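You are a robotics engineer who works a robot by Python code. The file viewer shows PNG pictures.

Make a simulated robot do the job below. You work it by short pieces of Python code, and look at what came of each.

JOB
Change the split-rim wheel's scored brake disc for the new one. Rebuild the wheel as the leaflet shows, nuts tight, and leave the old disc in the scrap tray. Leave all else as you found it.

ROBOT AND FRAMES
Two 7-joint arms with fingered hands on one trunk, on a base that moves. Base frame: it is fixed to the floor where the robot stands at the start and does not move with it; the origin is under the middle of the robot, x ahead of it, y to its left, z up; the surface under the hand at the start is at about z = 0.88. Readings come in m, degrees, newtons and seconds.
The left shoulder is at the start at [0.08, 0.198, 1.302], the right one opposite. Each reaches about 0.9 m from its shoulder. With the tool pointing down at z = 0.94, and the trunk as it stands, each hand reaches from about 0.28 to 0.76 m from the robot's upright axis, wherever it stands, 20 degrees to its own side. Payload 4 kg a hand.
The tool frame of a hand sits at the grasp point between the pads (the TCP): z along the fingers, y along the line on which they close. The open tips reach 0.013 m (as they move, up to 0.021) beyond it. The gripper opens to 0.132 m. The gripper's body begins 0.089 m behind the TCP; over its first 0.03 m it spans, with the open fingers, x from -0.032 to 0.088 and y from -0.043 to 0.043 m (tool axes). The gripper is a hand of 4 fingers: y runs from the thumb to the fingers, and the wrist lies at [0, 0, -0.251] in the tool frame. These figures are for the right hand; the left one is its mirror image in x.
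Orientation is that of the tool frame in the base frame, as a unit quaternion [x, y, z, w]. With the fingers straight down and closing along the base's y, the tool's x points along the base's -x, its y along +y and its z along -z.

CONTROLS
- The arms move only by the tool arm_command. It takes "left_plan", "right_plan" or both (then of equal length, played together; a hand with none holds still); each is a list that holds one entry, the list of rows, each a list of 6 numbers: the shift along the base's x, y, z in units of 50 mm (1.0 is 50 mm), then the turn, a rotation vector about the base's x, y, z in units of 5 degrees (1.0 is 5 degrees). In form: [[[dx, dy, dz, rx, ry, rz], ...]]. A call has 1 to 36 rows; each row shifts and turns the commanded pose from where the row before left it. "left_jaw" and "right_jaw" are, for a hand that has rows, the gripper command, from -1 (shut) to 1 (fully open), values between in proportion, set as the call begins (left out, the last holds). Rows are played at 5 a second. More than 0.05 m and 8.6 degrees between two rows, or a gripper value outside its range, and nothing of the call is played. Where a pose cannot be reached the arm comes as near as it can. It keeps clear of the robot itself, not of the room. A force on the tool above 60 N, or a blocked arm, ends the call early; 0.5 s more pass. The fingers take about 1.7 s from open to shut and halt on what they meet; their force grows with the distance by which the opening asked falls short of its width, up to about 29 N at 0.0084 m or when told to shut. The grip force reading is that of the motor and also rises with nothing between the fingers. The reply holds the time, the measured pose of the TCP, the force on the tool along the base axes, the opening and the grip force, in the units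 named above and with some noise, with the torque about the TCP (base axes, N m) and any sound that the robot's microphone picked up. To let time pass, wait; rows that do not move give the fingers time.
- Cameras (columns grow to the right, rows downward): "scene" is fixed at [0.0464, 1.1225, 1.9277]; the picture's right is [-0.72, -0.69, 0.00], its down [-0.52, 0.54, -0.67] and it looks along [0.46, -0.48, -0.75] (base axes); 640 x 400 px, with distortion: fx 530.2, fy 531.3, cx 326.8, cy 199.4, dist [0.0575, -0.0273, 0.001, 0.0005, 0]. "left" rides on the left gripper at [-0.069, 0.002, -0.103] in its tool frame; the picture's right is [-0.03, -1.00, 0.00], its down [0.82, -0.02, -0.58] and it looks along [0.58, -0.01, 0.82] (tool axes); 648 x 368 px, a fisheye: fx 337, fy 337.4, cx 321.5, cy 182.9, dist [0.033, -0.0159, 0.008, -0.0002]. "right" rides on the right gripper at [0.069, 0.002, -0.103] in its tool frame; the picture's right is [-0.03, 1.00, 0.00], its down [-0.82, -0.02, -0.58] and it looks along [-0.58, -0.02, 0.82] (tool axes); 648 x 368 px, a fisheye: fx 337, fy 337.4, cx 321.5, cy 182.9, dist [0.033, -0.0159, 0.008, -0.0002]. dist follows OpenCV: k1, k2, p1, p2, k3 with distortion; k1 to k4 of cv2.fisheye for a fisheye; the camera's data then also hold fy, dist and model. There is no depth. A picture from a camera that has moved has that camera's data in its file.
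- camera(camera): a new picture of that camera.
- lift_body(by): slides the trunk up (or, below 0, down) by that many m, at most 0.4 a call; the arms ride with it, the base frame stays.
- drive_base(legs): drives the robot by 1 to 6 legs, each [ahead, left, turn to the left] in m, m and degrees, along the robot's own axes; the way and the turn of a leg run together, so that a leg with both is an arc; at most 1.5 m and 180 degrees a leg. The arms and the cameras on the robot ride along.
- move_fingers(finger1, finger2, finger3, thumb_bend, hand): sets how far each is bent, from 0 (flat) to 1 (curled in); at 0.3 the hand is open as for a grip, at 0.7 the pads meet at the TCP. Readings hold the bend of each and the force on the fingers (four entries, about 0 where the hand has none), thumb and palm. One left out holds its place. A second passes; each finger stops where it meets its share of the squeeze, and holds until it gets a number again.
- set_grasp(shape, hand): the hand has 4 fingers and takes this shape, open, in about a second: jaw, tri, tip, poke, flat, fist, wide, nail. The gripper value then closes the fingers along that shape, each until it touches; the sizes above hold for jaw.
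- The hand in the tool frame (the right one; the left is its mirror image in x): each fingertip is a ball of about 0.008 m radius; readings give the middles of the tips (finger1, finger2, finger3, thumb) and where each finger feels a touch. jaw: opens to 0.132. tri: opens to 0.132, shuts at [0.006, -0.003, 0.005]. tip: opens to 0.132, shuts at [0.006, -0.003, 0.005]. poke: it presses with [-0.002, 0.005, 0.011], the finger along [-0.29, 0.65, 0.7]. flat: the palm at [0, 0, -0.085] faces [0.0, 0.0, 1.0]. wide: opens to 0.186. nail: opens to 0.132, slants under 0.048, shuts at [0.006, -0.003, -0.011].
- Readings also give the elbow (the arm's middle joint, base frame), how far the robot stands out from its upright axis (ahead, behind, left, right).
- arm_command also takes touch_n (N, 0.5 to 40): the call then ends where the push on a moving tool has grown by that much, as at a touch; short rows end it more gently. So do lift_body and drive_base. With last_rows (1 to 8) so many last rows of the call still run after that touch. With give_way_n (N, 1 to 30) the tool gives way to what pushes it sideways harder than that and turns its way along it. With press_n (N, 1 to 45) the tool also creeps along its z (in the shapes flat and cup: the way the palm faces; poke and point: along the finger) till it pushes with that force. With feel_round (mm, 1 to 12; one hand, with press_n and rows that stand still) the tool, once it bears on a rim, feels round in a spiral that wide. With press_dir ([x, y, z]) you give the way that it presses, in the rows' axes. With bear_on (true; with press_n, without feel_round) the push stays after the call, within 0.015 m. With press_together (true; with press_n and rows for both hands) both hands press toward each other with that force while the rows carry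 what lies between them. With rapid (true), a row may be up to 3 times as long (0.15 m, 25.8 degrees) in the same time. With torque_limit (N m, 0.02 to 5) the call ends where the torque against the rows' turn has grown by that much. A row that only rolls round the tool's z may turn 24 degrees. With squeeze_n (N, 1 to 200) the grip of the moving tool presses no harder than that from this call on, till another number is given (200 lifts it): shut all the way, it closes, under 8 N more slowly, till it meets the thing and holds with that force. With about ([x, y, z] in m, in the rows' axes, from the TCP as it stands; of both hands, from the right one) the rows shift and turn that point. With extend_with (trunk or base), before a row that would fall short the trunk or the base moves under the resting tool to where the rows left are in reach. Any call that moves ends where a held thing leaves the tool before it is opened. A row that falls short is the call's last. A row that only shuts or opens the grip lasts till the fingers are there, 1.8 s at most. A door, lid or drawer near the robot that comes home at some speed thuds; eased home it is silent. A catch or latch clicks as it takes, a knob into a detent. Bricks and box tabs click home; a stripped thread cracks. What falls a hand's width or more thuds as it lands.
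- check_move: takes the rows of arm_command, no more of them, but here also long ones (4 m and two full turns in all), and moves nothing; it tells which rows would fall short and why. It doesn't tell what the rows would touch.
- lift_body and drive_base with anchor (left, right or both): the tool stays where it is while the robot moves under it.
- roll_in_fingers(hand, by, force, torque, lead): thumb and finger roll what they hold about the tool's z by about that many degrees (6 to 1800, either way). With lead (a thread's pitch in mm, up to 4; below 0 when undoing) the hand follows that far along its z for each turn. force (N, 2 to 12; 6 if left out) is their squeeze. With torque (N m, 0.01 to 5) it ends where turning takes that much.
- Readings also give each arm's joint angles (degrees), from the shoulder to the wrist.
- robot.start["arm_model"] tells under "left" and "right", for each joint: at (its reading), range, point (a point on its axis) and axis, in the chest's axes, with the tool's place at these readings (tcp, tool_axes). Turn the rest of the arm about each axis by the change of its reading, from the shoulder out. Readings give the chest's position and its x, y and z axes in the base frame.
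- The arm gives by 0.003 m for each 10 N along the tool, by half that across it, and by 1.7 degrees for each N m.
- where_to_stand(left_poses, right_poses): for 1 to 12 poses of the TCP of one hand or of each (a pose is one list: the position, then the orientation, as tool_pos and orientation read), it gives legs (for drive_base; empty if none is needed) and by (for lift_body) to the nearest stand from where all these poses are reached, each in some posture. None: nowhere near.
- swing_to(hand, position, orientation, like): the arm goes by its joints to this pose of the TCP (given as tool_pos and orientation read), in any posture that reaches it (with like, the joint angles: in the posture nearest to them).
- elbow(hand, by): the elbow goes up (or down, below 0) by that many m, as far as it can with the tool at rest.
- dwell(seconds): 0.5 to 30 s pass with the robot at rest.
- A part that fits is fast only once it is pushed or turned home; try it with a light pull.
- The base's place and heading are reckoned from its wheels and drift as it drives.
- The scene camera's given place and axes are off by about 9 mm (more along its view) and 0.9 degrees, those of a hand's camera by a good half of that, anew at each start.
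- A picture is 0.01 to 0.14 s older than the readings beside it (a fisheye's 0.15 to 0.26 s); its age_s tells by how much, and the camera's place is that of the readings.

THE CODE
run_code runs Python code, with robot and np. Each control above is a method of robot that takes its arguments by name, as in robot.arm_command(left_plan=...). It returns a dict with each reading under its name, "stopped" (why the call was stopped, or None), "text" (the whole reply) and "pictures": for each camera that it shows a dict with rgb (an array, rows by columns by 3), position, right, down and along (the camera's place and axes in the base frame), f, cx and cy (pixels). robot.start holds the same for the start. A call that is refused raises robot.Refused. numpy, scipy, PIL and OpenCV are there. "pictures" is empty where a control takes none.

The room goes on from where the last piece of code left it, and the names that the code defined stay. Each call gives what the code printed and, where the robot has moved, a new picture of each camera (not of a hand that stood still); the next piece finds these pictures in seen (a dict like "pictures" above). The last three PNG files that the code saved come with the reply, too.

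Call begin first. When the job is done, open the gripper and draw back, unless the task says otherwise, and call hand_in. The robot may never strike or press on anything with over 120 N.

Request:
begin()

```text
The code runs in /workdir/runs/start0.
clock: 0.0
left_tool_pos: [0.2771, 0.7851, 0.9846]
left_orientation: [0.0, 1.0, -0.001, 0.0]
left_wrist_force: [-0.3, -0.1, 0.6]
left_moment: [0.0, 0.01, -0.01]
left_finger_gap: 0.1321
left_grip_force: 0.0
left_shape: jaw
left_bend: [0.3, 0.3, 0.3, 0.3]
left_finger forces: [0.0, 0.0, 0.1, 0.0, 0.0, 0.0]
left_fingertips: [[-0.0182, 0.074, 0.0054], [0.0177, 0.0738, 0.0042], [0.0181, -0.0744, 0.0053], [-0.0177, -0.0743, 0.0057]]
left_joint angles: [71.7, 67.5, -11.5, 52.9, 126.2, 139.9, 144.4]
left_elbow: [0.1789, 0.4959, 1.1722]
right_tool_pos: [0.6262, 0.0775, 1.0538]
right_orientation: [-0.001, 1.0, 0.0, 0.0]
right_wrist_force: [0.4, 0.1, 0.6]
right_moment: [0.02, 0.03, 0.0]
right_finger_gap: 0.1318
right_grip_force: 0.0
right_shape: jaw
right_bend: [0.3, 0.3, 0.3, 0.3]
right_finger forces: [0.0, 0.1, 0.0, 0.0, 0.1, 0.1]
right_fingertips: [[0.0182, 0.074, 0.0042], [-0.0181, 0.0741, 0.0046], [-0.0188, -0.0737, 0.0056], [0.0181, -0.0747, 0.0043]]
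right_joint angles: [-26.6, 56.8, 24.9, 31.3, 119.6, 148.4, 56.1]
right_elbow: [0.3593, -0.0601, 1.2215]
trunk travel left (down, up): [-0.711, 0.129]
robot x, y, heading: [0.0031, -0.0026, -0.0]
stands out: [0.685, 0.275, 0.868, 0.285]
chest position: [0.0023, 0.0041, 1.3012]
chest axes: [[1.0, 0.0, -0.0026], [0.0, 1.0, -0.0029], [0.0026, 0.0029, 1.0]]
at 0 s; pictures: scene, right, left
```

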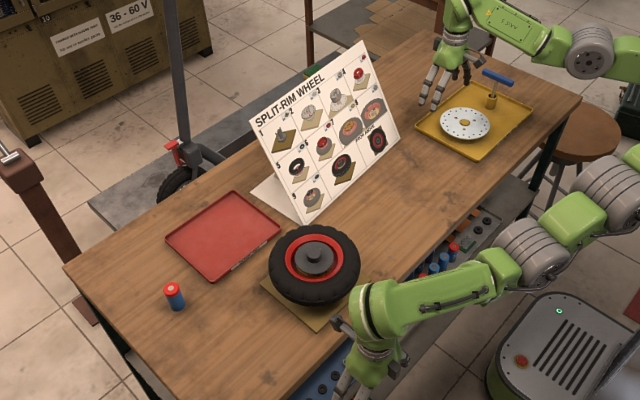

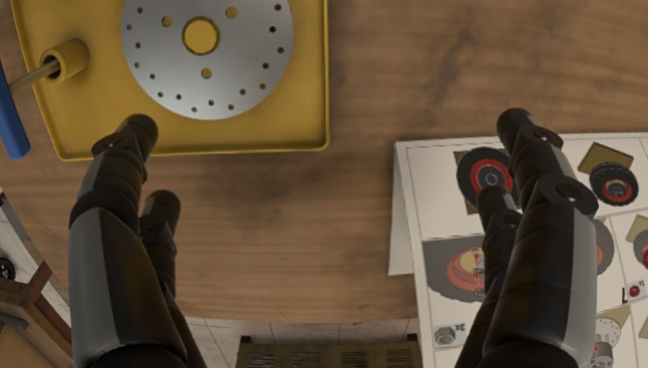

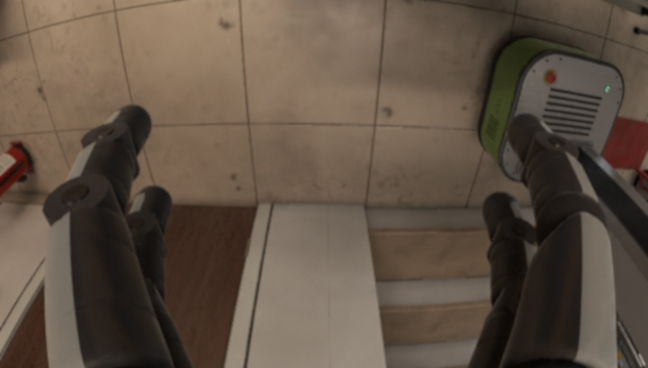

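```python
from PIL import Image
import cv2, json, os
print(robot.start.keys())
for k,v in robot.start['pictures'].items():
    print(k,{a:b for a,b in v.items() if a!='rgb'})
print(robot.start['arm_model'])
def up(img,box,s,name):
    im=Image.fromarray(img).crop(box)
    im=im.resize((int(im.width*s),int(im.height*s)),Image.LANCZOS); im.save(name); return name
sc=robot.start['pictures']['scene']['rgb']
up(sc,(235,30,415,240),5,'a.png')
up(sc,(150,170,400,350),5,'b.png')
up(sc,(390,40,560,180),6,'c.png')
print(os.getcwd(), os.listdir('.'))
```

```text
dict_keys(['stopped', 'text', 'clock', 'left_tool_pos', 'left_orientation', 'left_wrist_force', 'left_moment', 'left_finger_gap', 'left_grip_force', 'left_shape', 'left_bend', 'left_finger forces', 'left_fingertips', 'left_joint angles', 'left_elbow', 'right_tool_pos', 'right_orientation', 'right_wrist_force', 'right_moment', 'right_finger_gap', 'right_grip_force', 'right_shape', 'right_bend', 'right_finger forces', 'right_fingertips', 'right_joint angles', 'right_elbow', 'trunk travel left (down, up)', 'robot x, y, heading', 'stands out', 'chest position', 'chest axes', 'pictures', 'arm_model'])
scene {'position': array([0.0464, 1.1225, 1.9277]), 'right': array([-0.7218, -0.6921,  0.    ]), 'down': array([-0.5161,  0.5382, -0.6663]), 'along': array([ 0.4612, -0.481 , -0.7457]), 'f': 530.2, 'cx': 326.8, 'cy': 199.4, 'fy': 531.3, 'dist': array([ 0.0575, -0.0273,  0.001 ,  0.0005,  0.    ]), 'model': 'radial', 'age_s': 0.091}
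right {'position': array([0.5566, 0.0798, 1.1577]), 'right': array([ 2.610e-02,  9.997e-01, -8.000e-04]), 'down': array([ 0.8152, -0.021 ,  0.5787]), 'along': array([ 0.5785, -0.0158, -0.8155]), 'f': 337.0, 'cx': 321.5, 'cy': 182.9, 'fy': 337.4, 'dist': array([ 0.033 , -0.0159,  0.008 , -0.0002]), 'model': 'fisheye', 'age_s': 0.214}
left {'position': array([0.3448, 0.7868, 1.0884]), 'right': array([ 2.570e-02, -9.997e-01, -6.000e-04]), 'down': array([-0.8148, -0.0213,  0.5794]), 'along': array([-0.5792, -0.0144, -0.8151]), 'f': 337.0, 'cx': 321.5, 'cy': 182.9, 'fy': 337.4, 'dist': array([ 0.033 , -0.0159,  0.008 , -0.0002]), 'model': 'fisheye', 'age_s': 0.167}
{'left': {'at': [71.72, 67.52, -11.46, 52.93, 126.2, 139.88, 144.45], 'range': [[-107.0, 107.0], [-66.0, 124.0], [-26.0, 95.0], [2.0, 147.0], [-164.0, 164.0], [-164.0, 164.0], [-172.0, 172.0]], 'point': [[0.0764, 0.1935, 0.1009], [0.0767, 0.1938, 0.0009], [0.1255, 0.3413, -0.0628], [0.1757, 0.4929, -0.1261], [0.2083, 0.5917, -0.128], [0.2697, 0.7778, -0.0598], [0.27, 0.7781, -0.1298]], 'axis': [[-0.0026, -0.0029, 1.0], [0.9495, -0.3137, 0.0015], [0.9495, -0.3137, 0.0015], [0.9495, -0.3137, 0.0015], [-0.2958, -0.8969, -0.3288], [-0.7066, -0.506, 0.4947], [-0.0044, -0.0048, 1.0]], 'slides': [False, False, False, False, False, False, False], 'tcp': [0.2708, 0.779, -0.3111], 'tool_axes': [[-1.0, -0.0002, -0.0043], [-0.0002, 1.0, 0.0048], [0.0044, 0.0048, -1.0]]}, 'right': {'at': [-26.6, 56.83, 24.9, 31.29, 119.58, 148.4, 56.15], 'range': [[-107.0, 107.0], [-66.0, 124.0], [-26.0, 95.0], [2.0, 147.0], [-164.0, 164.0], [-164.0, 164.0], [-172.0, 172.0]], 'point': [[0.0764, -0.2016, 0.0998], [0.0767, -0.2013, -0.0002], [0.2026, -0.1381, -0.0916], [0.3558, -0.0613, -0.0795], [0.4487, -0.0148, -0.0741], [0.6193, 0.0705, 0.0077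], [0.6196, 0.0708, -0.0623]], 'axis': [[0.0026, 0.0029, -1.0], [0.4478, -0.8941, -0.0014], [0.4478, -0.8941, -0.0014], [0.4478, -0.8941, -0.0014], [0.822, 0.411, 0.3942], [0.4847, 0.7216, -0.4943], [0.0043, 0.0053, -1.0]], 'slides': [False, False, False, False, False, False, False], 'tcp': [0.6204, 0.0718, -0.2437], 'tool_axes': [[-1.0, 0.0003, -0.0043], [0.0003, 1.0, 0.0053], [0.0043, 0.0053, -1.0]]}}
/workdir/runs/start0 ['now.json', '.link', '.new', 'a.png', '.mark', 'c.png', '.shown', 'printed.txt', 'pics', 'b.png']
at 0 s; pictures: a.png, b.png, c.png
```

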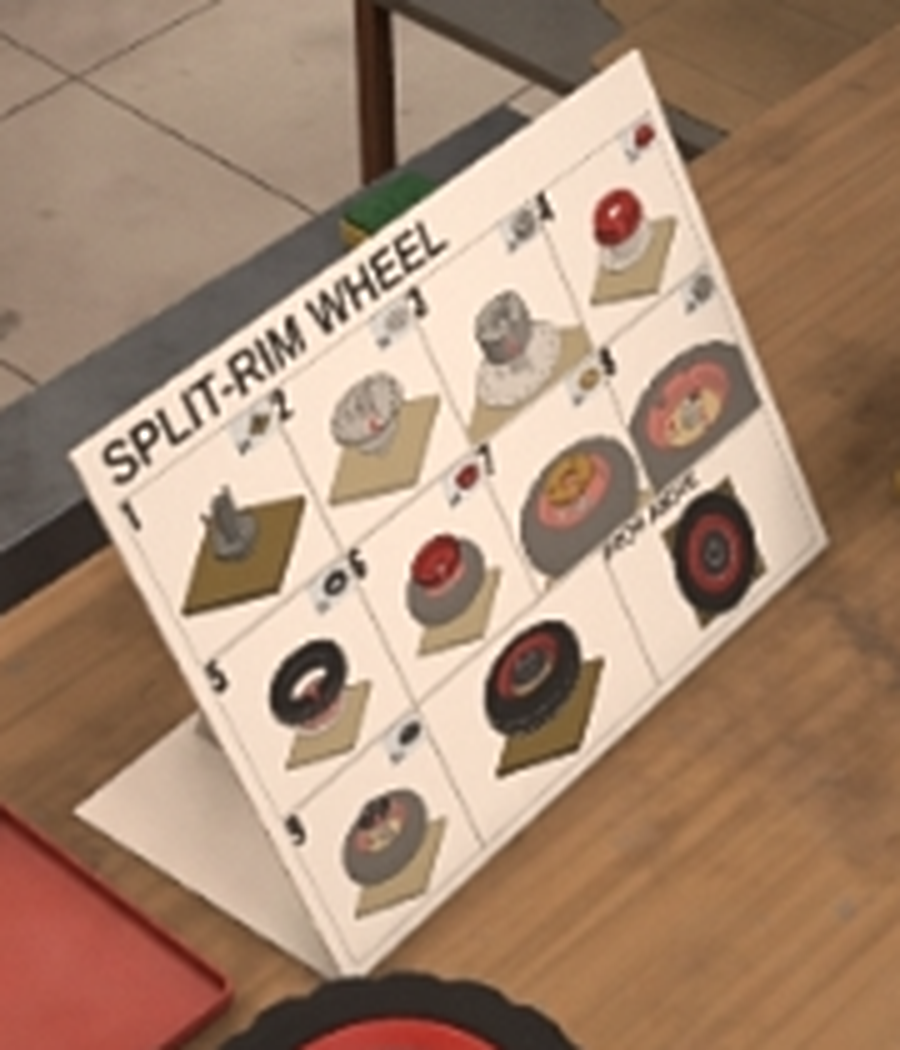

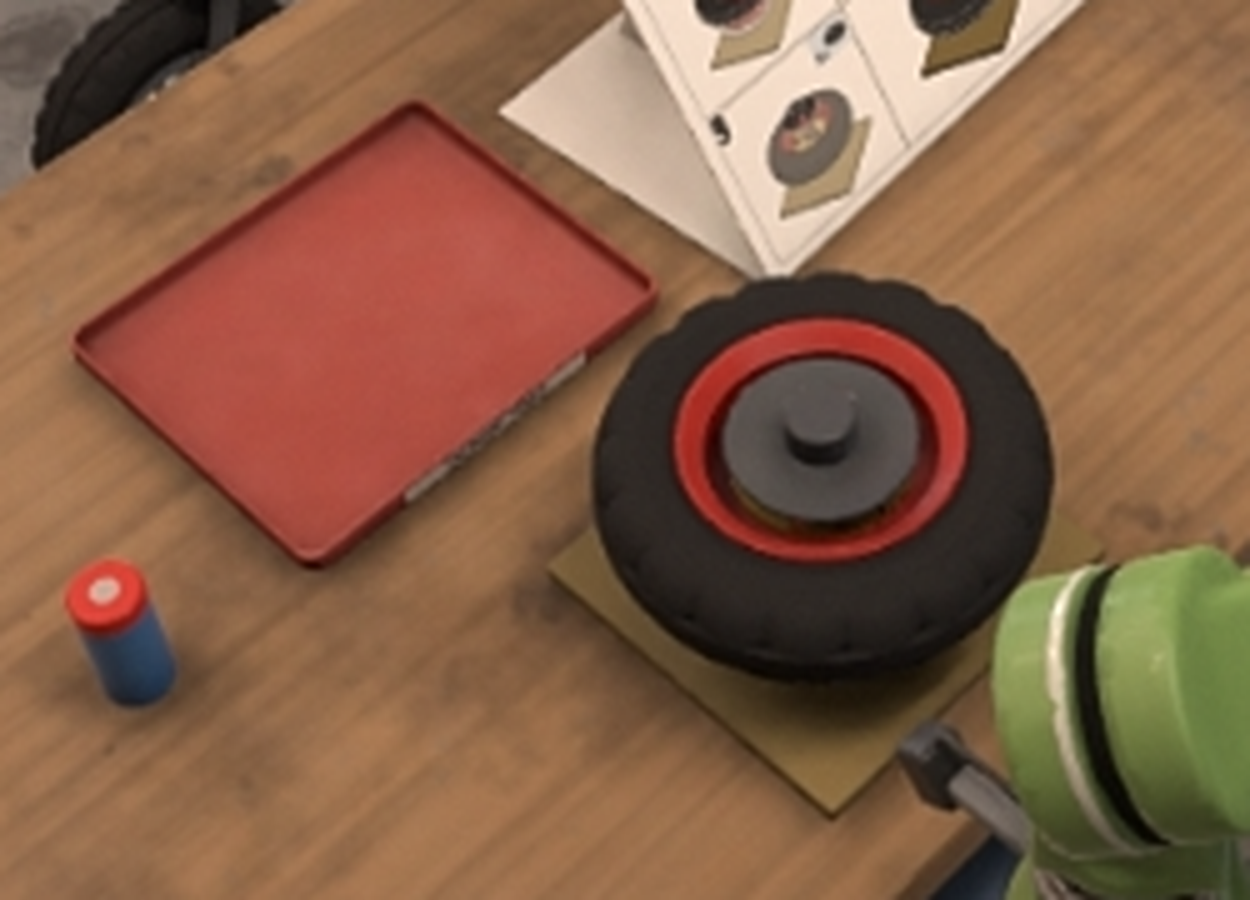

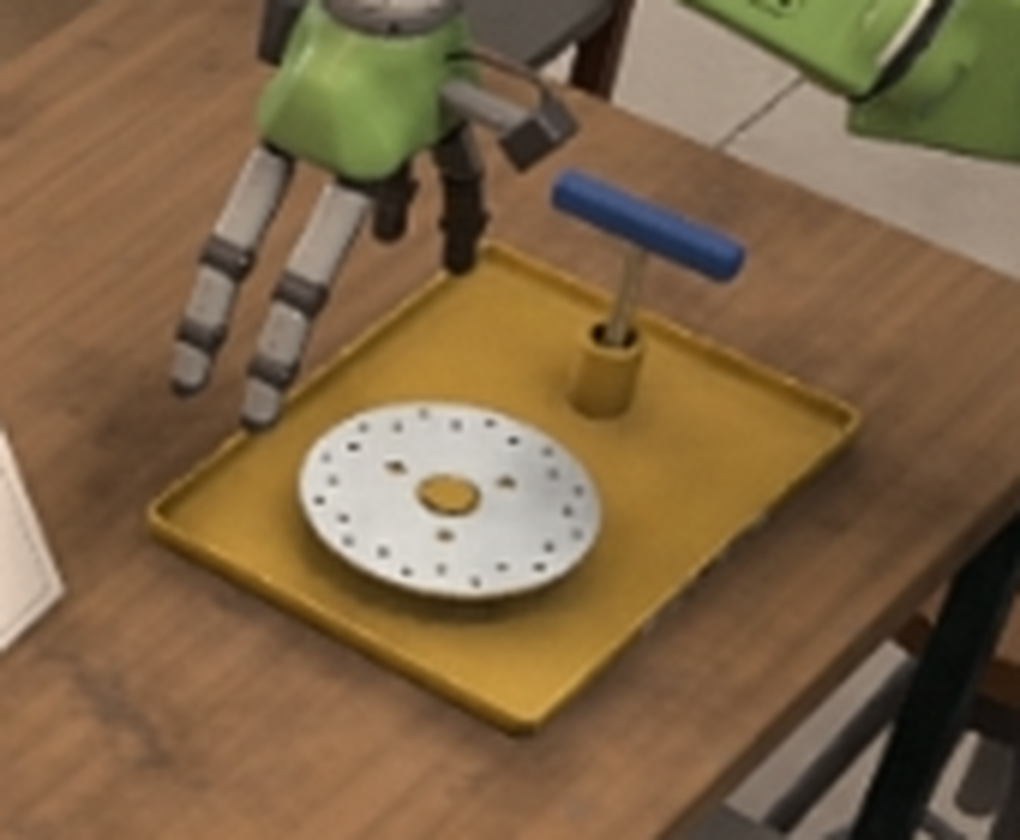

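```python
from scipy.spatial.transform import Rotation as Rot
import time
np.set_printoptions(precision=4,suppress=True,linewidth=160)
S={'last':robot.start}
def K(c): return np.array([[c['f'],0,c['cx']],[0,c.get('fy',c['f']),c['cy']],[0,0,1.]])
def Rc(c): return np.array([c['right'],c['down'],c['along']]).T
def ray(c,u,v):
    p=np.array([[[u,v]]],float)
    if c['model']=='fisheye': q=cv2.fisheye.undistortPoints(p,K(c),np.array(c['dist'],float))
    else: q=cv2.undistortPoints(p,K(c),np.array(c['dist'],float))
    d=Rc(c)@np.array([q[0,0,0],q[0,0,1],1.]); return d/np.linalg.norm(d)
def onz(c,u,v,z):
    d=ray(c,u,v); p=np.array(c['position']); return p+d*(z-p[2])/d[2]
def proj(c,P):
    P=np.atleast_2d(np.array(P,float)); q=(P-np.array(c['position']))@Rc(c)
    if c['model']=='fisheye':
        r=np.hypot(q[:,0],q[:,1])+1e-12; th=np.arctan2(r,q[:,2]); k=c['dist']
        td=th*(1+k[0]*th**2+k[1]*th**4+k[2]*th**6+k[3]*th**8)
        return np.c_[c['f']*td*q[:,0]/r+c['cx'],c['fy']*td*q[:,1]/r+c['cy']]
    o,_=cv2.projectPoints(q.reshape(-1,1,3),np.zeros(3),np.zeros(3),K(c),np.array(c['dist'],float)); return o.reshape(-1,2)
def tri(obs):
    A=np.zeros((3,3));b=np.zeros(3)
    for c,u,v in obs:
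        d=ray(c,u,v);M=np.eye(3)-np.outer(d,d);A+=M;b+=M@np.array(c['position'])
    P=np.linalg.solve(A,b)
    return P,[float(np.round(np.linalg.norm(np.cross(P-np.array(c['position']),ray(c,u,v))),4)) for c,u,v in obs]
c=robot.start['pictures']['scene']
for n,(u,v,z) in dict(t1=(63,266,.88),t2=(582,97,.88),t3=(430,27,.88),t4=(330,365,.88),rt1=(165,239,.89),rt2=(233,190,.89),rt3=(281,228,.89),rt4=(212,283,.89),
   st1=(260,284,.885),st2=(316,333,.885),st3=(371,281,.885),wheel=(314,257,.98),can=(177,305,.88),lf1=(304,226,.88),lf2=(400,138,.88),lf3=(250,192,.88),
   y1=(415,126,.89),y2=(472,81,.89),y3=(533,110,.89),y4=(477,162,.89),disc=(465,122,.90),wr=(490,105,.885)).items():
    print(n,onz(c,u,v,z))
cr=robot.start['pictures']['right']
print(tri([(c,465,122.3),(cr,201,36)]))
print(tri([(c,415,126),(cr,328,148)]))
print(tri([(c,400,138),(cr,395,141)]))
```

```text
t1 [0.9981 1.0284 0.88  ]
t2 [ 0.4133 -0.422   0.88  ]
t3 [ 1.0096 -0.4329  0.88  ]
t4 [0.3733 0.7721 0.88  ]
rt1 [0.8845 0.821  0.89  ]
rt2 [0.8917 0.6018 0.89  ]
rt3 [0.7046 0.6016 0.89  ]
rt4 [0.7008 0.8205 0.89  ]
st1 [0.6219 0.7447 0.885 ]
st2 [0.4425 0.7429 0.885 ]
st3 [0.4425 0.5616 0.885 ]
wheel [0.5362 0.652  0.98  ]
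can [0.7176 0.907  0.88  ]
lf1 [0.6736 0.5519 0.88  ]
lf2 [0.7064 0.1223 0.88  ]
lf3 [0.8614 0.57   0.88  ]
y1 [0.7012 0.0591 0.89  ]
y2 [ 0.7043 -0.2456  0.89  ]
y3 [ 0.4868 -0.2471  0.89  ]
y4 [0.4828 0.0627 0.89  ]
disc [ 0.5988 -0.047   0.9   ]
wr [ 0.5971 -0.1852  0.885 ]
(array([ 0.5866, -0.0059,  0.9324]), [0.0067, 0.0067])
(array([0.6908, 0.0812, 0.913 ]), [0.0035, 0.0035])
(array([0.6953, 0.1404, 0.8994]), [0.001, 0.001])
at 0 s; pictures: none, as the robot has not moved
```

```python
def upd(r):
    S['last']=r; return r
def pose(h):
    r=S['last']; return np.array(r[h+'_tool_pos'],float), Rot.from_quat(r[h+'_orientation'])
DOWN=Rot.from_quat([0,1,0,0])
def RZ(a): return Rot.from_euler('z',a,degrees=True)
def RY(a): return Rot.from_euler('y',a,degrees=True)
def RX(a): return Rot.from_euler('x',a,degrees=True)
def yawof(R):
    m=(R*DOWN.inv()).as_matrix(); return np.degrees(np.arctan2(m[1,0]-m[0,1],m[0,0]+m[1,1]))
def st(h,r=None,full=False):
    r=r or S['last']
    p=np.array(r[h+'_tool_pos']);R=Rot.from_quat(r[h+'_orientation'])
    s=f"t={r['clock']:.0f} {h[0].upper()} p={p} yaw={yawof(R):.1f} z={R.as_matrix()[:,2].round(3)} F={r[h+'_wrist_force']} M={r[h+'_moment']} gap={r[h+'_finger_gap']} grip={r[h+'_grip_force']} ff={r[h+'_finger forces']}"
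    if full: s+=f" q={r[h+'_joint angles']} elb={r[h+'_elbow']} tips={r[h+'_fingertips']} bend={r[h+'_bend']}"
    if r['stopped']: s+=f" STOP={r['stopped']}"
    print(s)
def extra(r):
    keys=[k for k in robot.start.keys()]
    for l in r['text'].split('\n'):
        if not any(l.startswith(k+':') for k in keys): print('   >',l)
def mkrows(dp,rv,v=0.04,w=8,n=None):
    dp=np.array(dp,float);rv=np.array(rv,float)
    n=n or max(1,int(np.ceil(np.linalg.norm(dp)/v-1e-9)),int(np.ceil(np.linalg.norm(rv)/w-1e-9)))
    return [list(map(float,np.r_[dp/n/0.05,rv/n/5]))]*n
def cmd(h,rows,jaw=None,**kw):
    a={h+'_plan':[rows]}
    if jaw is not None: a[h+'_jaw']=float(jaw)
    r=upd(robot.arm_command(**a,**kw)); extra(r); return r
def delta(h,p=None,R=None):
    p0,R0=pose(h)
    dp=np.zeros(3) if p is None else np.array(p,float)-p0
    rv=np.zeros(3) if R is None else np.degrees((R*R0.inv()).as_rotvec())
    return dp,rv
Z6=[0.]*6
def go(h,p=None,R=None,v=0.035,w=7,jaw=None,hold=0,q=False,**kw):
    dp,rv=delta(h,p,R)
    rows=mkrows(dp,rv,v,w)+[Z6]*hold
    while rows:
        r=cmd(h,rows[:36],jaw,**kw); rows=rows[36:]
        if r['stopped']: break
    if not q: st(h)
    return r
def rel(h,dp=(0,0,0),rv=(0,0,0),v=0.035,w=7,jaw=None,hold=0,q=False,**kw):
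    rows=mkrows(dp,rv,v,w)+[Z6]*hold
    while rows:
        r=cmd(h,rows[:36],jaw,**kw); rows=rows[36:]
        if r['stopped']: break
    if not q: st(h)
    return r
def chk(h,p=None,R=None):
    dp,rv=delta(h,p,R)
    r=robot.check_move(**{h+'_plan':[mkrows(dp,rv,0.05,8.5)[:36]]}); print(r['text']); return r
PICS={}
def cam(n,name=None):
    r=robot.camera(camera=n); c=r['pictures'][n]
    if name: PICS[name]=c
    return c
print(chk('right',[0.50,0.25,1.15],RY(-25)*DOWN).keys())
go('right',[0.55,0.08,1.17],RY(-10)*DOWN)
go('right',[0.50,0.27,1.15],RY(-25)*DOWN)
st('right',full=True)
print(S['last']['text'])
```

```text
every row is in reach
right fingertips at the last pose, as now bent (base frame): [[0.484, 0.323, 1.139], [0.516, 0.323, 1.154], [0.516, 0.175, 1.154], [0.484, 0.175, 1.139]]
dict_keys(['stopped', 'text', 'every row is in reach', 'right fingertips at the last pose, as now bent (base frame)', 'pictures'])
   > right joints allow a turn about the tool's z of: [120.0, -230.0]
t=1 R p=[0.547  0.0788 1.1685] yaw=0.1 z=[ 0.179  0.002 -0.984] F=[-0.3, 0.2, -0.1] M=[0.0, -0.03, -0.03] gap=0.1318 grip=0.0 ff=[0.0, 0.0, 0.0, 0.0, 0.0, 0.0]
   > right joints allow a turn about the tool's z of: [110.0, -270.0]
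t=3 R p=[0.5028 0.2723 1.1518] yaw=-0.1 z=[ 0.42  -0.    -0.908] F=[0.3, -0.1, -0.5] M=[0.01, -0.01, 0.04] gap=0.1318 grip=0.0 ff=[0.0, 0.0, 0.0, 0.0, 0.0, 0.0]
t=3 R p=[0.5028 0.2723 1.1518] yaw=-0.1 z=[ 0.42  -0.    -0.908] F=[0.3, -0.1, -0.5] M=[0.01, -0.01, 0.04] gap=0.1318 grip=0.0 ff=[0.0, 0.0, 0.0, 0.0, 0.0, 0.0] q=[-55.9, 47.9, 47.5, 28.7, 105.8, 138.4, 83.7] elb=[0.241, 0.0371, 1.2417] tips=[[0.0182, 0.074, 0.0042], [-0.0181, 0.0741, 0.0046], [-0.0188, -0.0737, 0.0056], [0.0181, -0.0747, 0.0043]] bend=[0.3, 0.3, 0.3, 0.3]
clock: 3.1
left_tool_pos: [0.2754, 0.7851, 0.9842]
left_orientation: [0.0, 1.0, -0.001, -0.001]
left_wrist_force: [-1.1, 0.3, -0.8]
left_moment: [0.02, -0.01, -0.03]
left_finger_gap: 0.1321
left_grip_force: 0.0
left_shape: jaw
left_bend: [0.3, 0.3, 0.3, 0.3]
left_finger forces: [0.0, 0.0, 0.0, 0.0, 0.0, 0.0]
left_fingertips: [[-0.0182, 0.074, 0.0054], [0.0177, 0.0738, 0.0042], [0.0181, -0.0744, 0.0053], [-0.0177, -0.0743, 0.0057]]
left_joint angles: [71.6, 67.6, -11.8, 53.3, 125.9, 140.1, 144.4]
left_elbow: [0.1785, 0.4966, 1.1738]
right_tool_pos: [0.5028, 0.2723, 1.1518]
right_orientation: [0.001, 0.977, 0.0, 0.215]
right_wrist_force: [0.3, -0.1, -0.5]
right_moment: [0.01, -0.01, 0.04]
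right_finger_gap: 0.1318
right_grip_force: 0.0
right_shape: jaw
right_bend: [0.3, 0.3, 0.3, 0.3]
right_finger forces: [0.0, 0.0, 0.0, 0.0, 0.0, 0.0]
right_fingertips: [[0.0182, 0.074, 0.0042], [-0.0181, 0.0741, 0.0046], [-0.0188, -0.0737, 0.0056], [0.0181, -0.0747, 0.0043]]
right_joint angles: [-55.9, 47.9, 47.5, 28.7, 105.8, 138.4, 83.7]
right_elbow: [0.241, 0.0371, 1.2417]
right joints allow a turn about the tool's z of: [110.0, -270.0]
trunk travel left (down, up): [-0.711, 0.129]
robot x, y, heading: [0.0031, -0.0026, -0.0]
stands out: [0.532, 0.275, 0.868, 0.29]
chest position: [0.0013, 0.004, 1.3009]
chest axes: [[1.0, 0.0, -0.0019], [0.0, 1.0, -0.0031], [0.0019, 0.0031, 1.0]]
at 3 s; pictures: scene, right
```

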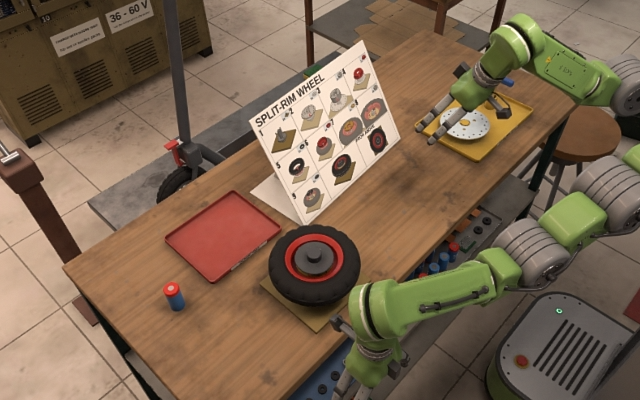

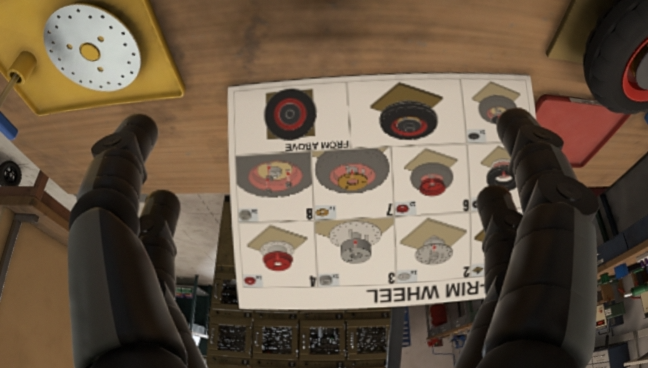

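```python
c=seen['scene'];r1=seen['right'];PICS['l0']=r1
print(tri([(c,400,138),(r1,228,87),(cr,395,141)]), tri([(r1,228,87),(cr,395,141)]))
print(tri([(c,363,40),(r1,239,308)]))
print(tri([(c,304,226),(r1,531,76)]))
print('disc',tri([(r1,90,51),(cr,201,36)]))
print('tray corner',tri([(r1,184,95),(cr,328,148)]))
print('tray corner',tri([(r1,36,113),(cr,61,160)]))
im=Image.fromarray(r1['rgb']).rotate(180).crop((100,50,440,310)); im.resize((1360,1040),Image.LANCZOS).save('a.png')
```

```text
(array([0.6959, 0.1434, 0.8973]), [0.0038, 0.0057, 0.0029]) (array([0.7051, 0.1444, 0.8846]), [0.0007, 0.0007])
(array([0.848 , 0.1508, 1.151 ]), [0.0043, 0.0043])
(array([0.667 , 0.5596, 0.8965]), [0.0028, 0.0028])
disc (array([ 0.5973, -0.0126,  0.9051]), [0.0006, 0.0006])
tray corner (array([0.7059, 0.0815, 0.8932]), [0.0001, 0.0001])
tray corner (array([ 0.7143, -0.2352,  0.877 ]), [0.0001, 0.0001])
at 3 s; pictures: a.png
```

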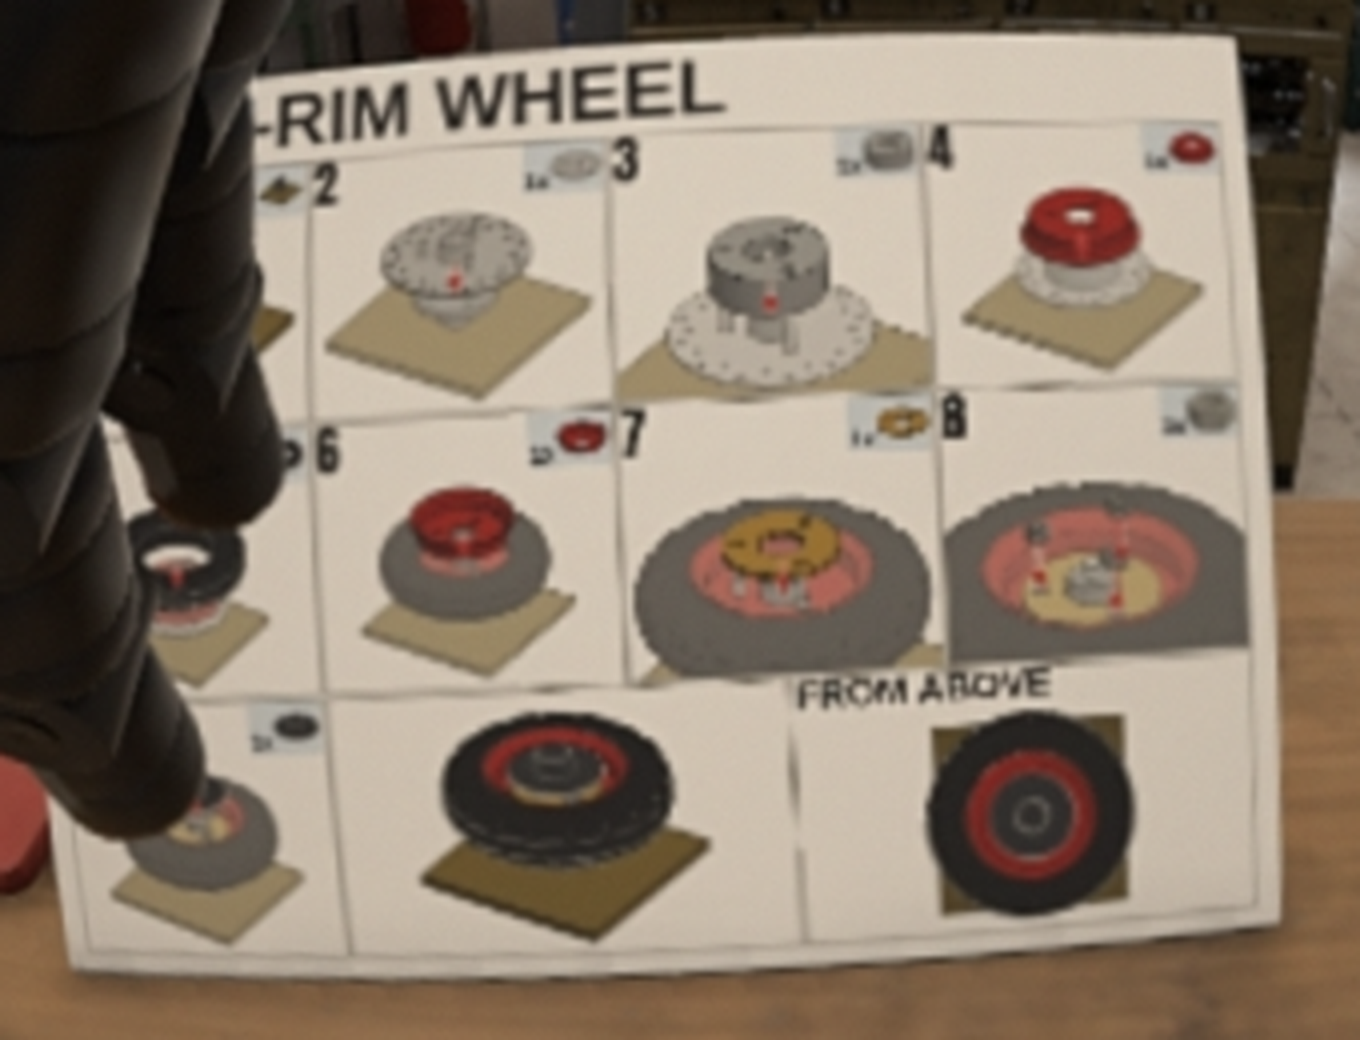

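```python
L0=np.array([0.700,0.144,0.885]); Lu=np.array([-0.033,0.415,0]);Lu/=np.linalg.norm(Lu); Lv=np.array([0.148,0.012,0.262]);Lv/=np.linalg.norm(Lv)
Ln=np.cross(Lv,Lu);Ln/=np.linalg.norm(Ln);print(Ln)
Rl=RZ(4.5)*RY(-25)*DOWN
def lview(a,b,d=0.058): return L0+Lu*a+Lv*b+Ln*d
def upr(c,name,box=None,s=2.5,rot=True):
    im=Image.fromarray(c['rgb'])
    if box: im=im.crop(box)
    if rot: im=im.rotate(180)
    im.resize((int(im.width*s),int(im.height*s)),Image.BICUBIC).save(name)
p=lview(0.11,0.19);print(p);chk('right',p,Rl)
go('right',lview(0.11,0.19,0.12),Rl)
go('right',p,Rl,touch_n=3,hold=2)
c=cam('right','l1');upr(c,'a.png',(130,0,520,368),3.4)
```

```text
[-0.8673 -0.069   0.4931]
[0.7344 0.2572 1.0789]
right hand would fall short: row 4, 5 (row 4: the arm is stretched; short by 0.043 m and 1.0 degrees; no clear posture reaches the last pose from here; it does with the base 0.2 m ahead and 0.0 to the left; with extend_with the robot looks for a place from which the rows are in reach)
right fingertips at the last pose, as now bent (base frame): [[0.713, 0.328, 1.067], [0.745, 0.33, 1.083], [0.757, 0.183, 1.082], [0.724, 0.18, 1.067]]
   > right hand out of reach, approached as far as the arm can: row 6 (row 6: the arm is stretched; short by 0.025 m and 1.0 degrees)
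   > right joints allow a turn about the tool's z of: [70.0, -270.0]
t=5 R p=[0.6588 0.2561 1.1132] yaw=3.8 z=[ 0.419  0.027 -0.907] F=[-0.4, -0.1, -0.3] M=[0.0, 0.0, 0.03] gap=0.1318 grip=0.0 ff=[0.0, 0.1, 0.0, 0.0, 0.0, 0.1]
   > right hand out of reach, approached as far as the arm can: row 1 (row 1: the arm is stretched; short by 0.026 m and 0.0 degrees)
   > right joints allow a turn about the tool's z of: [70.0, -270.0]
t=6 R p=[0.6608 0.2556 1.1134] yaw=3.6 z=[ 0.421  0.029 -0.907] F=[-0.4, 0.2, 0.1] M=[0.01, 0.0, 0.02] gap=0.1318 grip=0.0 ff=[0.0, 0.0, 0.0, 0.0, 0.0, 0.0]
at 6 s; pictures: scene, right, a.png
```

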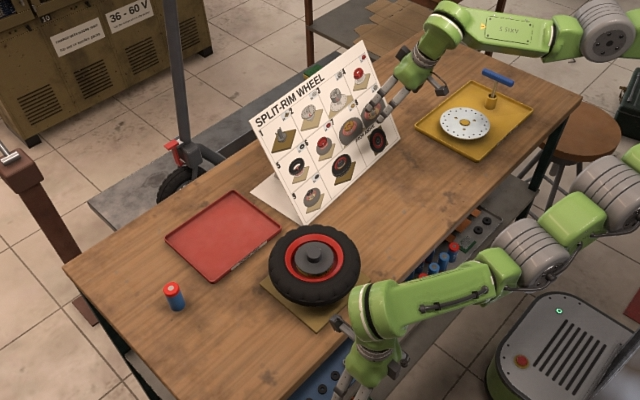

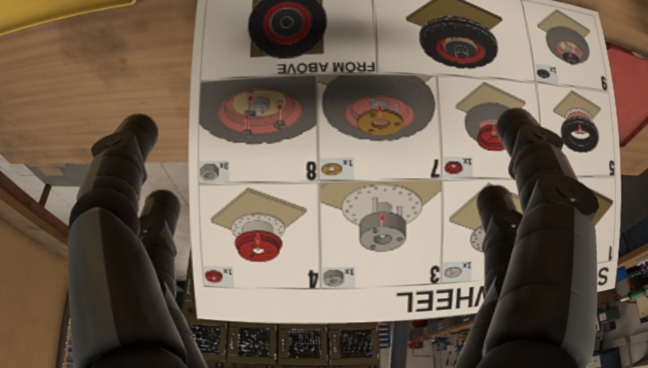

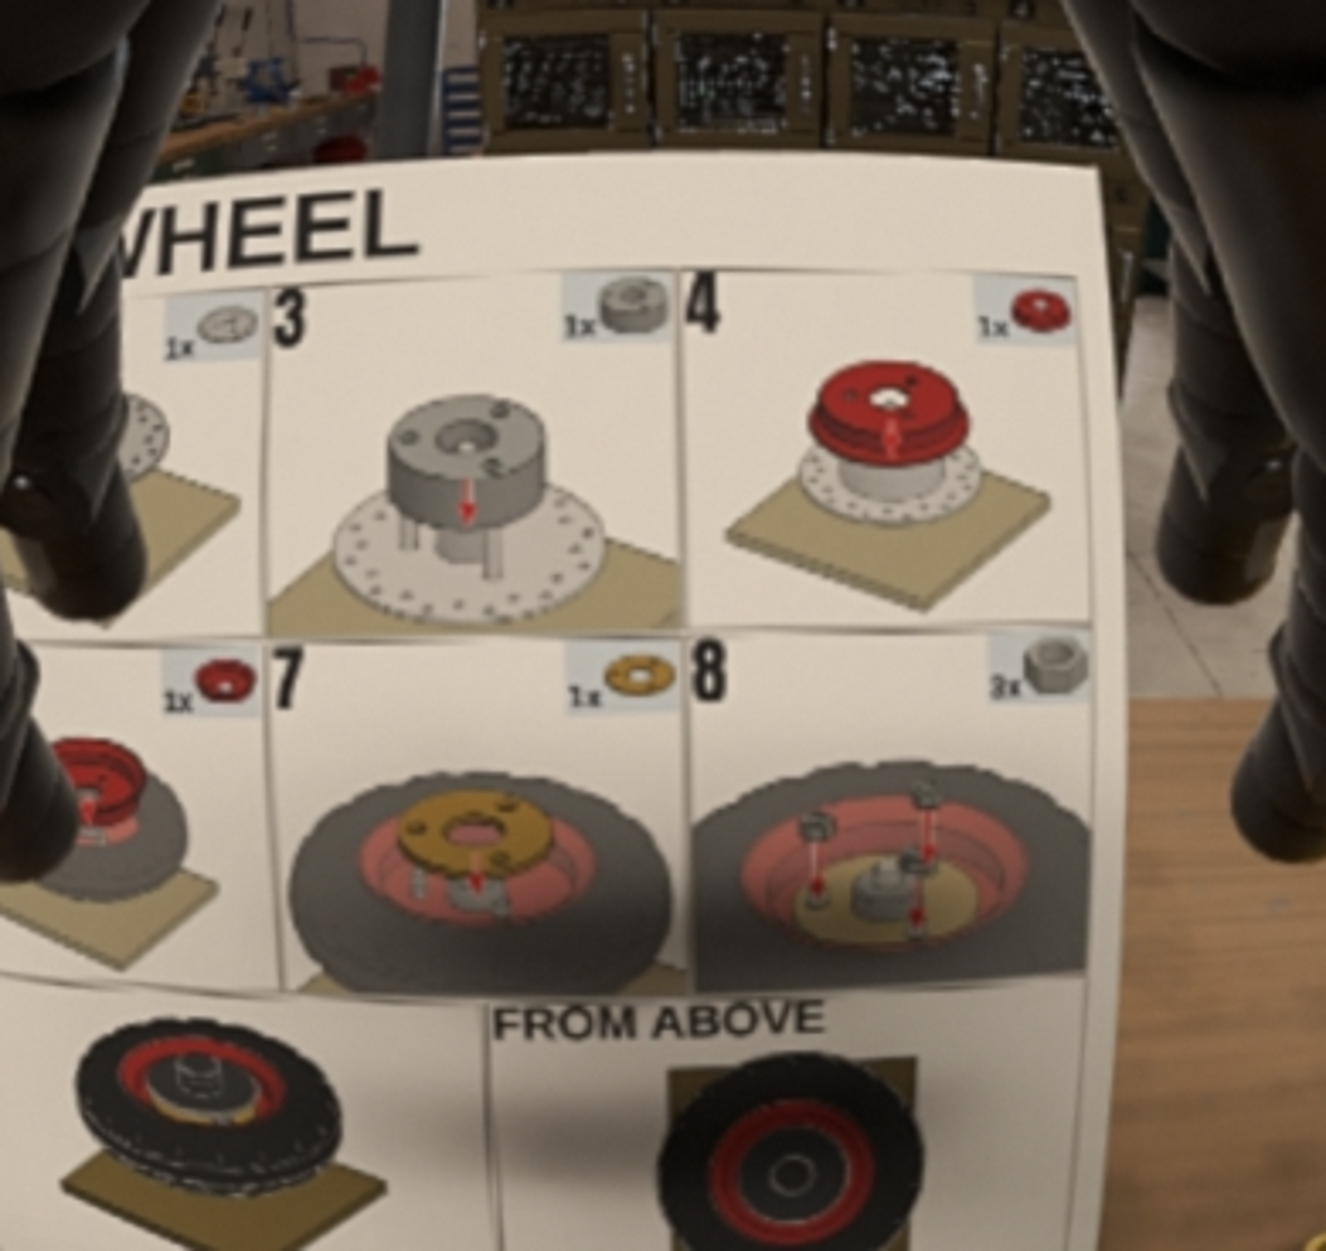

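```python
go('right',[0.47,0.0,1.17],DOWN)
r=go('right',[0.42,-0.2,1.15],DOWN)
go('left',[0.277,0.72,1.15],DOWN)
chk('left',[0.40,0.35,1.15],RZ(-90)*DOWN)
go('left',[0.38,0.40,1.15],RZ(-90)*DOWN)
st('left',full=True)
print(S['last']['stands out'],S['last']['trunk travel left (down, up)'])
```

```text
> right hand out of reach, approached as far as the arm can: row 8 (row 8: joint 3, 4, 6 at its end (1 is at the shoulder); short by 0.01 m and 1.0 degrees)
   > right joints allow a turn about the tool's z of: [120.0, -210.0]
t=8 R p=[0.5121 0.0584 1.1549] yaw=0.9 z=[ 0.1    0.013 -0.995] F=[0.4, 0.2, -0.4] M=[0.0, -0.01, -0.02] gap=0.1318 grip=0.1 ff=[0.0, 0.0, 0.0, 0.0, 0.0, 0.0]
   > right hand out of reach, approached as far as the arm can: row 1 (row 1: joint 3, 4, 6 at its end (1 is at the shoulder); short by 0.031 m and 1.0 degrees)
   > right joints allow a turn about the tool's z of: [120.0, -210.0]
t=9 R p=[0.51   0.0546 1.1564] yaw=0.9 z=[ 0.1    0.013 -0.995] F=[-0.1, 0.0, 0.2] M=[-0.03, -0.01, 0.0] gap=0.1318 grip=0.0 ff=[0.1, 0.0, 0.0, 0.1, 0.0, 0.0]
   > left joints allow a turn about the tool's z of: [300.0, -40.0]
t=12 L p=[0.2754 0.7174 1.1505] yaw=0.0 z=[ 0.002  0.002 -1.   ] F=[0.4, 0.7, -0.1] M=[0.0, -0.01, 0.02] gap=0.1321 grip=0.1 ff=[0.1, 0.0, 0.1, 0.1, 0.0, 0.0]
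left hand would fall short: row 1, 2, 3, 4, 5, 6, 7, 8, 9, 10, 11 (row 1: joint 4, 6 at its end (1 is at the shoulder); short by 0.018 m and 4.0 degrees; no clear posture reaches the last pose from here; it does with the base -0.141 m ahead and -0.141 to the left; with extend_with the robot looks for a place from which the rows are in reach)
left fingertips at the last pose, as now bent (base frame): [[0.473, 0.332, 1.147], [0.473, 0.368, 1.147], [0.325, 0.368, 1.147], [0.325, 0.332, 1.147]]
   > left hand out of reach, approached as far as the arm can: row 1 (row 1: joint 4, 6 at its end (1 is at the shoulder); short by 0.007 m and 2.0 degrees)
   > left joints allow a turn about the tool's z of: [290.0, -50.0]
t=12 L p=[0.2809 0.6998 1.1503] yaw=-5.0 z=[ 0.     0.008 -1.   ] F=[0.3, -0.2, -0.4] M=[0.0, -0.01, -0.01] gap=0.1321 grip=0.1 ff=[0.0, 0.0, 0.0, 0.0, 0.0, 0.0]
t=12 L p=[0.2809 0.6998 1.1503] yaw=-5.0 z=[ 0.     0.008 -1.   ] F=[0.3, -0.2, -0.4] M=[0.0, -0.01, -0.01] gap=0.1321 grip=0.1 ff=[0.0, 0.0, 0.0, 0.0, 0.0, 0.0] q=[68.4, 44.5, 71.8, 2.5, 104.8, 165.0, 121.3] elb=[0.1739, 0.4326, 1.2877] tips=[[-0.0182, 0.074, 0.0054], [0.0177, 0.0738, 0.0042], [0.0181, -0.0744, 0.0053], [-0.0177, -0.0743, 0.0057]] bend=[0.3, 0.3, 0.3, 0.3]
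[0.544, 0.275, 0.786, 0.288] [-0.711, 0.129]
at 12 s; pictures: scene, right, left
```

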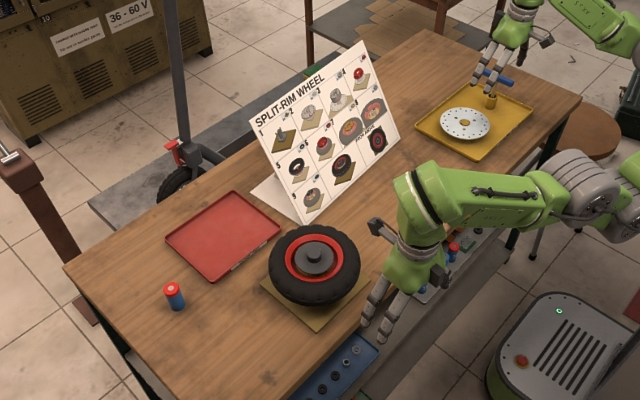

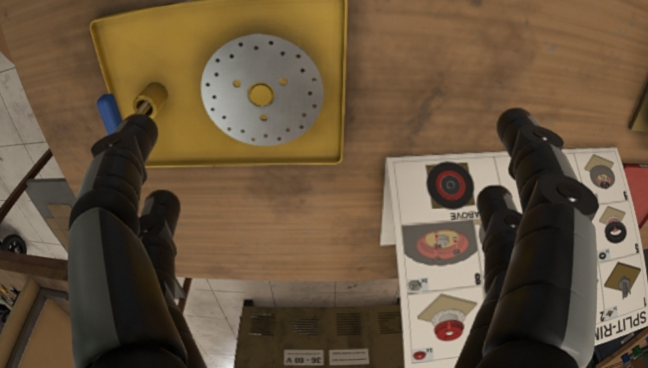

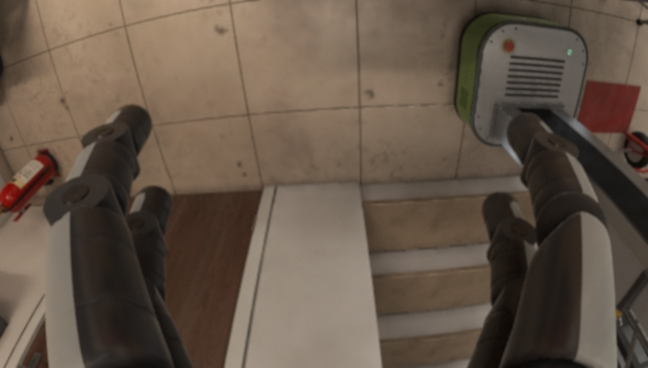

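```python
from scipy.optimize import least_squares
AM=robot.start['arm_model']
def fk(h,q):
    m=AM[h]; Rm=np.eye(3); t=np.zeros(3)
    for i in range(7):
        a=np.array(m['axis'][i]);a=a/np.linalg.norm(a);p=np.array(m['point'][i])
        Ri=cv2.Rodrigues(a*np.radians(q[i]-m['at'][i]))[0]
        t=t+Rm@(p-Ri@p); Rm=Rm@Ri
    return t+Rm@np.array(m['tcp']), Rm@np.array(m['tool_axes']).T
for h in ['left','right']:
    r=S['last'];p,Rm=fk(h,r[h+'_joint angles']);A=np.array(r['chest axes']).T
    print(A@p+r['chest position'],r[h+'_tool_pos'])
def ik(h,p,R=None,q0=None,marg=2):
    m=AM[h];lo=np.array(m['range'])[:,0]+marg;hi=np.array(m['range'])[:,1]-marg
    q0=np.clip(q0 if q0 is not None else m['at'],lo+.01,hi-.01)
    def f(q):
        pp,Rm=fk(h,q)
        e=(Rm[:,2]-np.array([0,0,-1.])) if R is None else cv2.Rodrigues(Rm@R.as_matrix().T)[0].ravel()
        return np.r_[pp-p,0.3*e]
    s=least_squares(f,q0,bounds=(lo,hi),x_scale=50,max_nfev=40)
    return s.x,np.linalg.norm(s.fun)
t0=time.time()
for dz in [-0.55,-0.5,-0.45,-0.4,-0.35,-0.3,-0.25,-0.2,-0.15]:
    ok=[]
    for rr in np.arange(0.15,0.72,0.025):
        q,e=ik('right',np.array([0.076+rr,-0.2,dz]),None,[0,56,25,31,119,148,56])
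        if e<0.002: ok.append(rr)
    print(dz,np.round(min(ok),3) if ok else None,np.round(max(ok),3) if ok else None,len(ok))
print(time.time()-t0)
r=upd(robot.lift_body(by=0.10));extra(r);st('left');st('right');print(r['chest position'],r['trunk travel left (down, up)'])
```

```text
[0.2771 0.6982 1.1539] [0.2809, 0.6998, 1.1503]
[0.5066 0.0513 1.158 ] [0.5099, 0.0542, 1.1563]
-0.55 0.15 0.475 12
-0.5 0.15 0.55 14
-0.45 0.15 0.6 15
-0.4 0.15 0.6 17
-0.35 0.25 0.525 10
-0.3 0.425 0.625 6
-0.25 0.475 0.65 5
-0.2 0.5 0.625 3
-0.15 0.6 0.625 2
44.656391859054565
t=14 L p=[0.2818 0.7012 1.2502] yaw=-4.9 z=[ 0.     0.008 -1.   ] F=[-0.7, -0.4, -0.1] M=[-0.02, -0.01, -0.02] gap=0.1321 grip=0.0 ff=[0.0, 0.1, 0.0, 0.0, 0.0, 0.0]
t=14 R p=[0.5117 0.0543 1.254 ] yaw=0.9 z=[ 0.1    0.011 -0.995] F=[-0.7, 0.4, -0.1] M=[0.02, 0.03, 0.0] gap=0.1318 grip=0.1 ff=[0.0, 0.0, 0.0, 0.0, 0.0, 0.0]
[0.0038, 0.0037, 1.3994] [-0.811, 0.029]
at 14 s; pictures: scene, right, left
```

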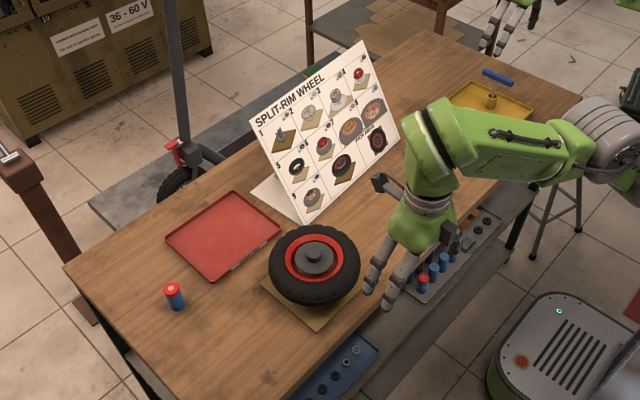

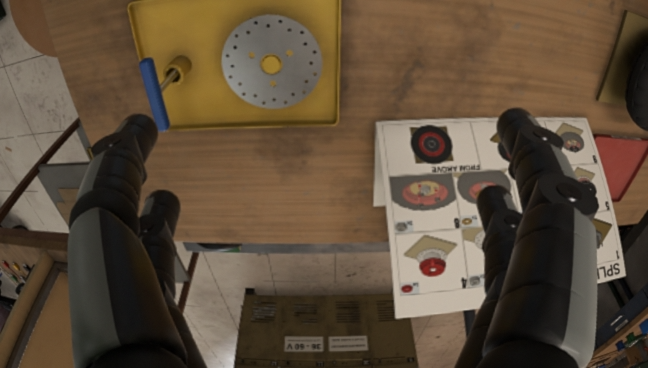

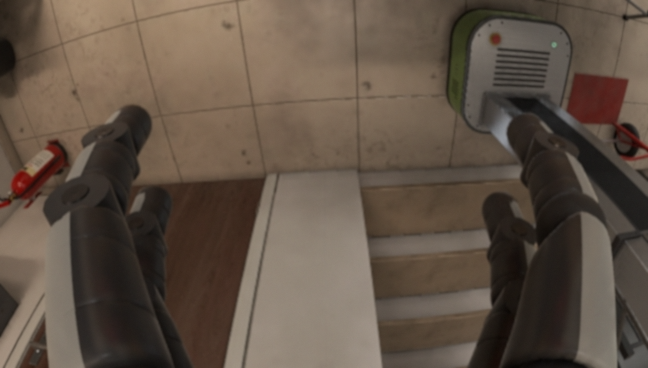

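```python
r=upd(robot.lift_body(by=0.025));print(r['chest position'],r['trunk travel left (down, up)'])
go('left',[0.28,0.66,1.12],DOWN)
go('right',[0.53,-0.05,1.12],DOWN)
go('right',[0.50,-0.2,1.10],DOWN)
chk('left',[0.45,0.42,1.10],RZ(-90)*DOWN)
go('left',[0.45,0.42,1.10],RZ(-90)*DOWN)
st('left',full=True);st('right',full=True)
print(S['last']['stands out'])
```

```text
[0.0018, 0.0043, 1.4238] [-0.836, 0.004]
   > left joints allow a turn about the tool's z of: [320.0, -40.0]
t=16 L p=[0.282  0.6586 1.1222] yaw=-0.3 z=[ 0.002  0.002 -1.   ] F=[0.3, 0.0, 0.1] M=[-0.02, 0.0, 0.0] gap=0.1321 grip=0.1 ff=[0.1, 0.1, 0.0, 0.0, 0.0, 0.0]
   > right joints allow a turn about the tool's z of: [130.0, -230.0]
t=18 R p=[ 0.5293 -0.0507  1.119 ] yaw=0.1 z=[-0.002 -0.002 -1.   ] F=[0.3, -0.1, 0.3] M=[-0.04, -0.01, -0.02] gap=0.1318 grip=0.0 ff=[0.0, 0.0, 0.0, 0.1, 0.0, 0.1]
   > right joints allow a turn about the tool's z of: [150.0, -200.0]
t=20 R p=[ 0.4971 -0.2024  1.0973] yaw=0.1 z=[ 0.004  0.006 -1.   ] F=[0.9, -1.1, 0.7] M=[0.03, 0.03, 0.03] gap=0.1318 grip=0.1 ff=[0.1, 0.1, 0.1, 0.1, 0.0, 0.0]
every row is in reach
left fingertips at the last pose, as now bent (base frame): [[0.523, 0.403, 1.093], [0.523, 0.439, 1.093], [0.375, 0.439, 1.093], [0.375, 0.403, 1.093]]
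   > left joints allow a turn about the tool's z of: [260.0, -90.0]
t=23 L p=[0.4485 0.4193 1.0998] yaw=-90.2 z=[-0.007  0.004 -1.   ] F=[-0.5, -0.6, -0.6] M=[-0.02, 0.03, -0.03] gap=0.1321 grip=0.1 ff=[0.0, 0.1, 0.1, 0.0, 0.1, 0.1]
t=23 L p=[0.4485 0.4193 1.0998] yaw=-90.2 z=[-0.007  0.004 -1.   ] F=[-0.5, -0.6, -0.6] M=[-0.02, 0.03, -0.03] gap=0.1321 grip=0.1 ff=[0.0, 0.1, 0.1, 0.0, 0.1, 0.1] q=[31.0, -12.3, 96.2, 30.2, 116.4, 151.6, 85.7] elb=[0.1969, 0.2672, 1.2621] tips=[[-0.0182, 0.074, 0.0054], [0.0177, 0.0738, 0.0042], [0.0181, -0.0744, 0.0053], [-0.0177, -0.0743, 0.0057]] bend=[0.3, 0.3, 0.3, 0.3]
t=23 R p=[ 0.4998 -0.202   1.0975] yaw=0.0 z=[ 0.002  0.    -1.   ] F=[0.3, -0.4, -0.6] M=[0.01, 0.02, 0.01] gap=0.1318 grip=0.1 ff=[0.0, 0.1, 0.0, 0.0, 0.0, 0.0] q=[0.6, -16.0, 94.6, 37.9, 112.0, 157.2, 21.3] elb=[0.2056, -0.1979, 1.2512] tips=[[0.0182, 0.074, 0.0042], [-0.0181, 0.0741, 0.0046], [-0.0188, -0.0737, 0.0056], [0.0181, -0.0747, 0.0043]] bend=[0.3, 0.3, 0.3, 0.3]
[0.555, 0.275, 0.469, 0.285]
at 23 s; pictures: scene, right, left
```

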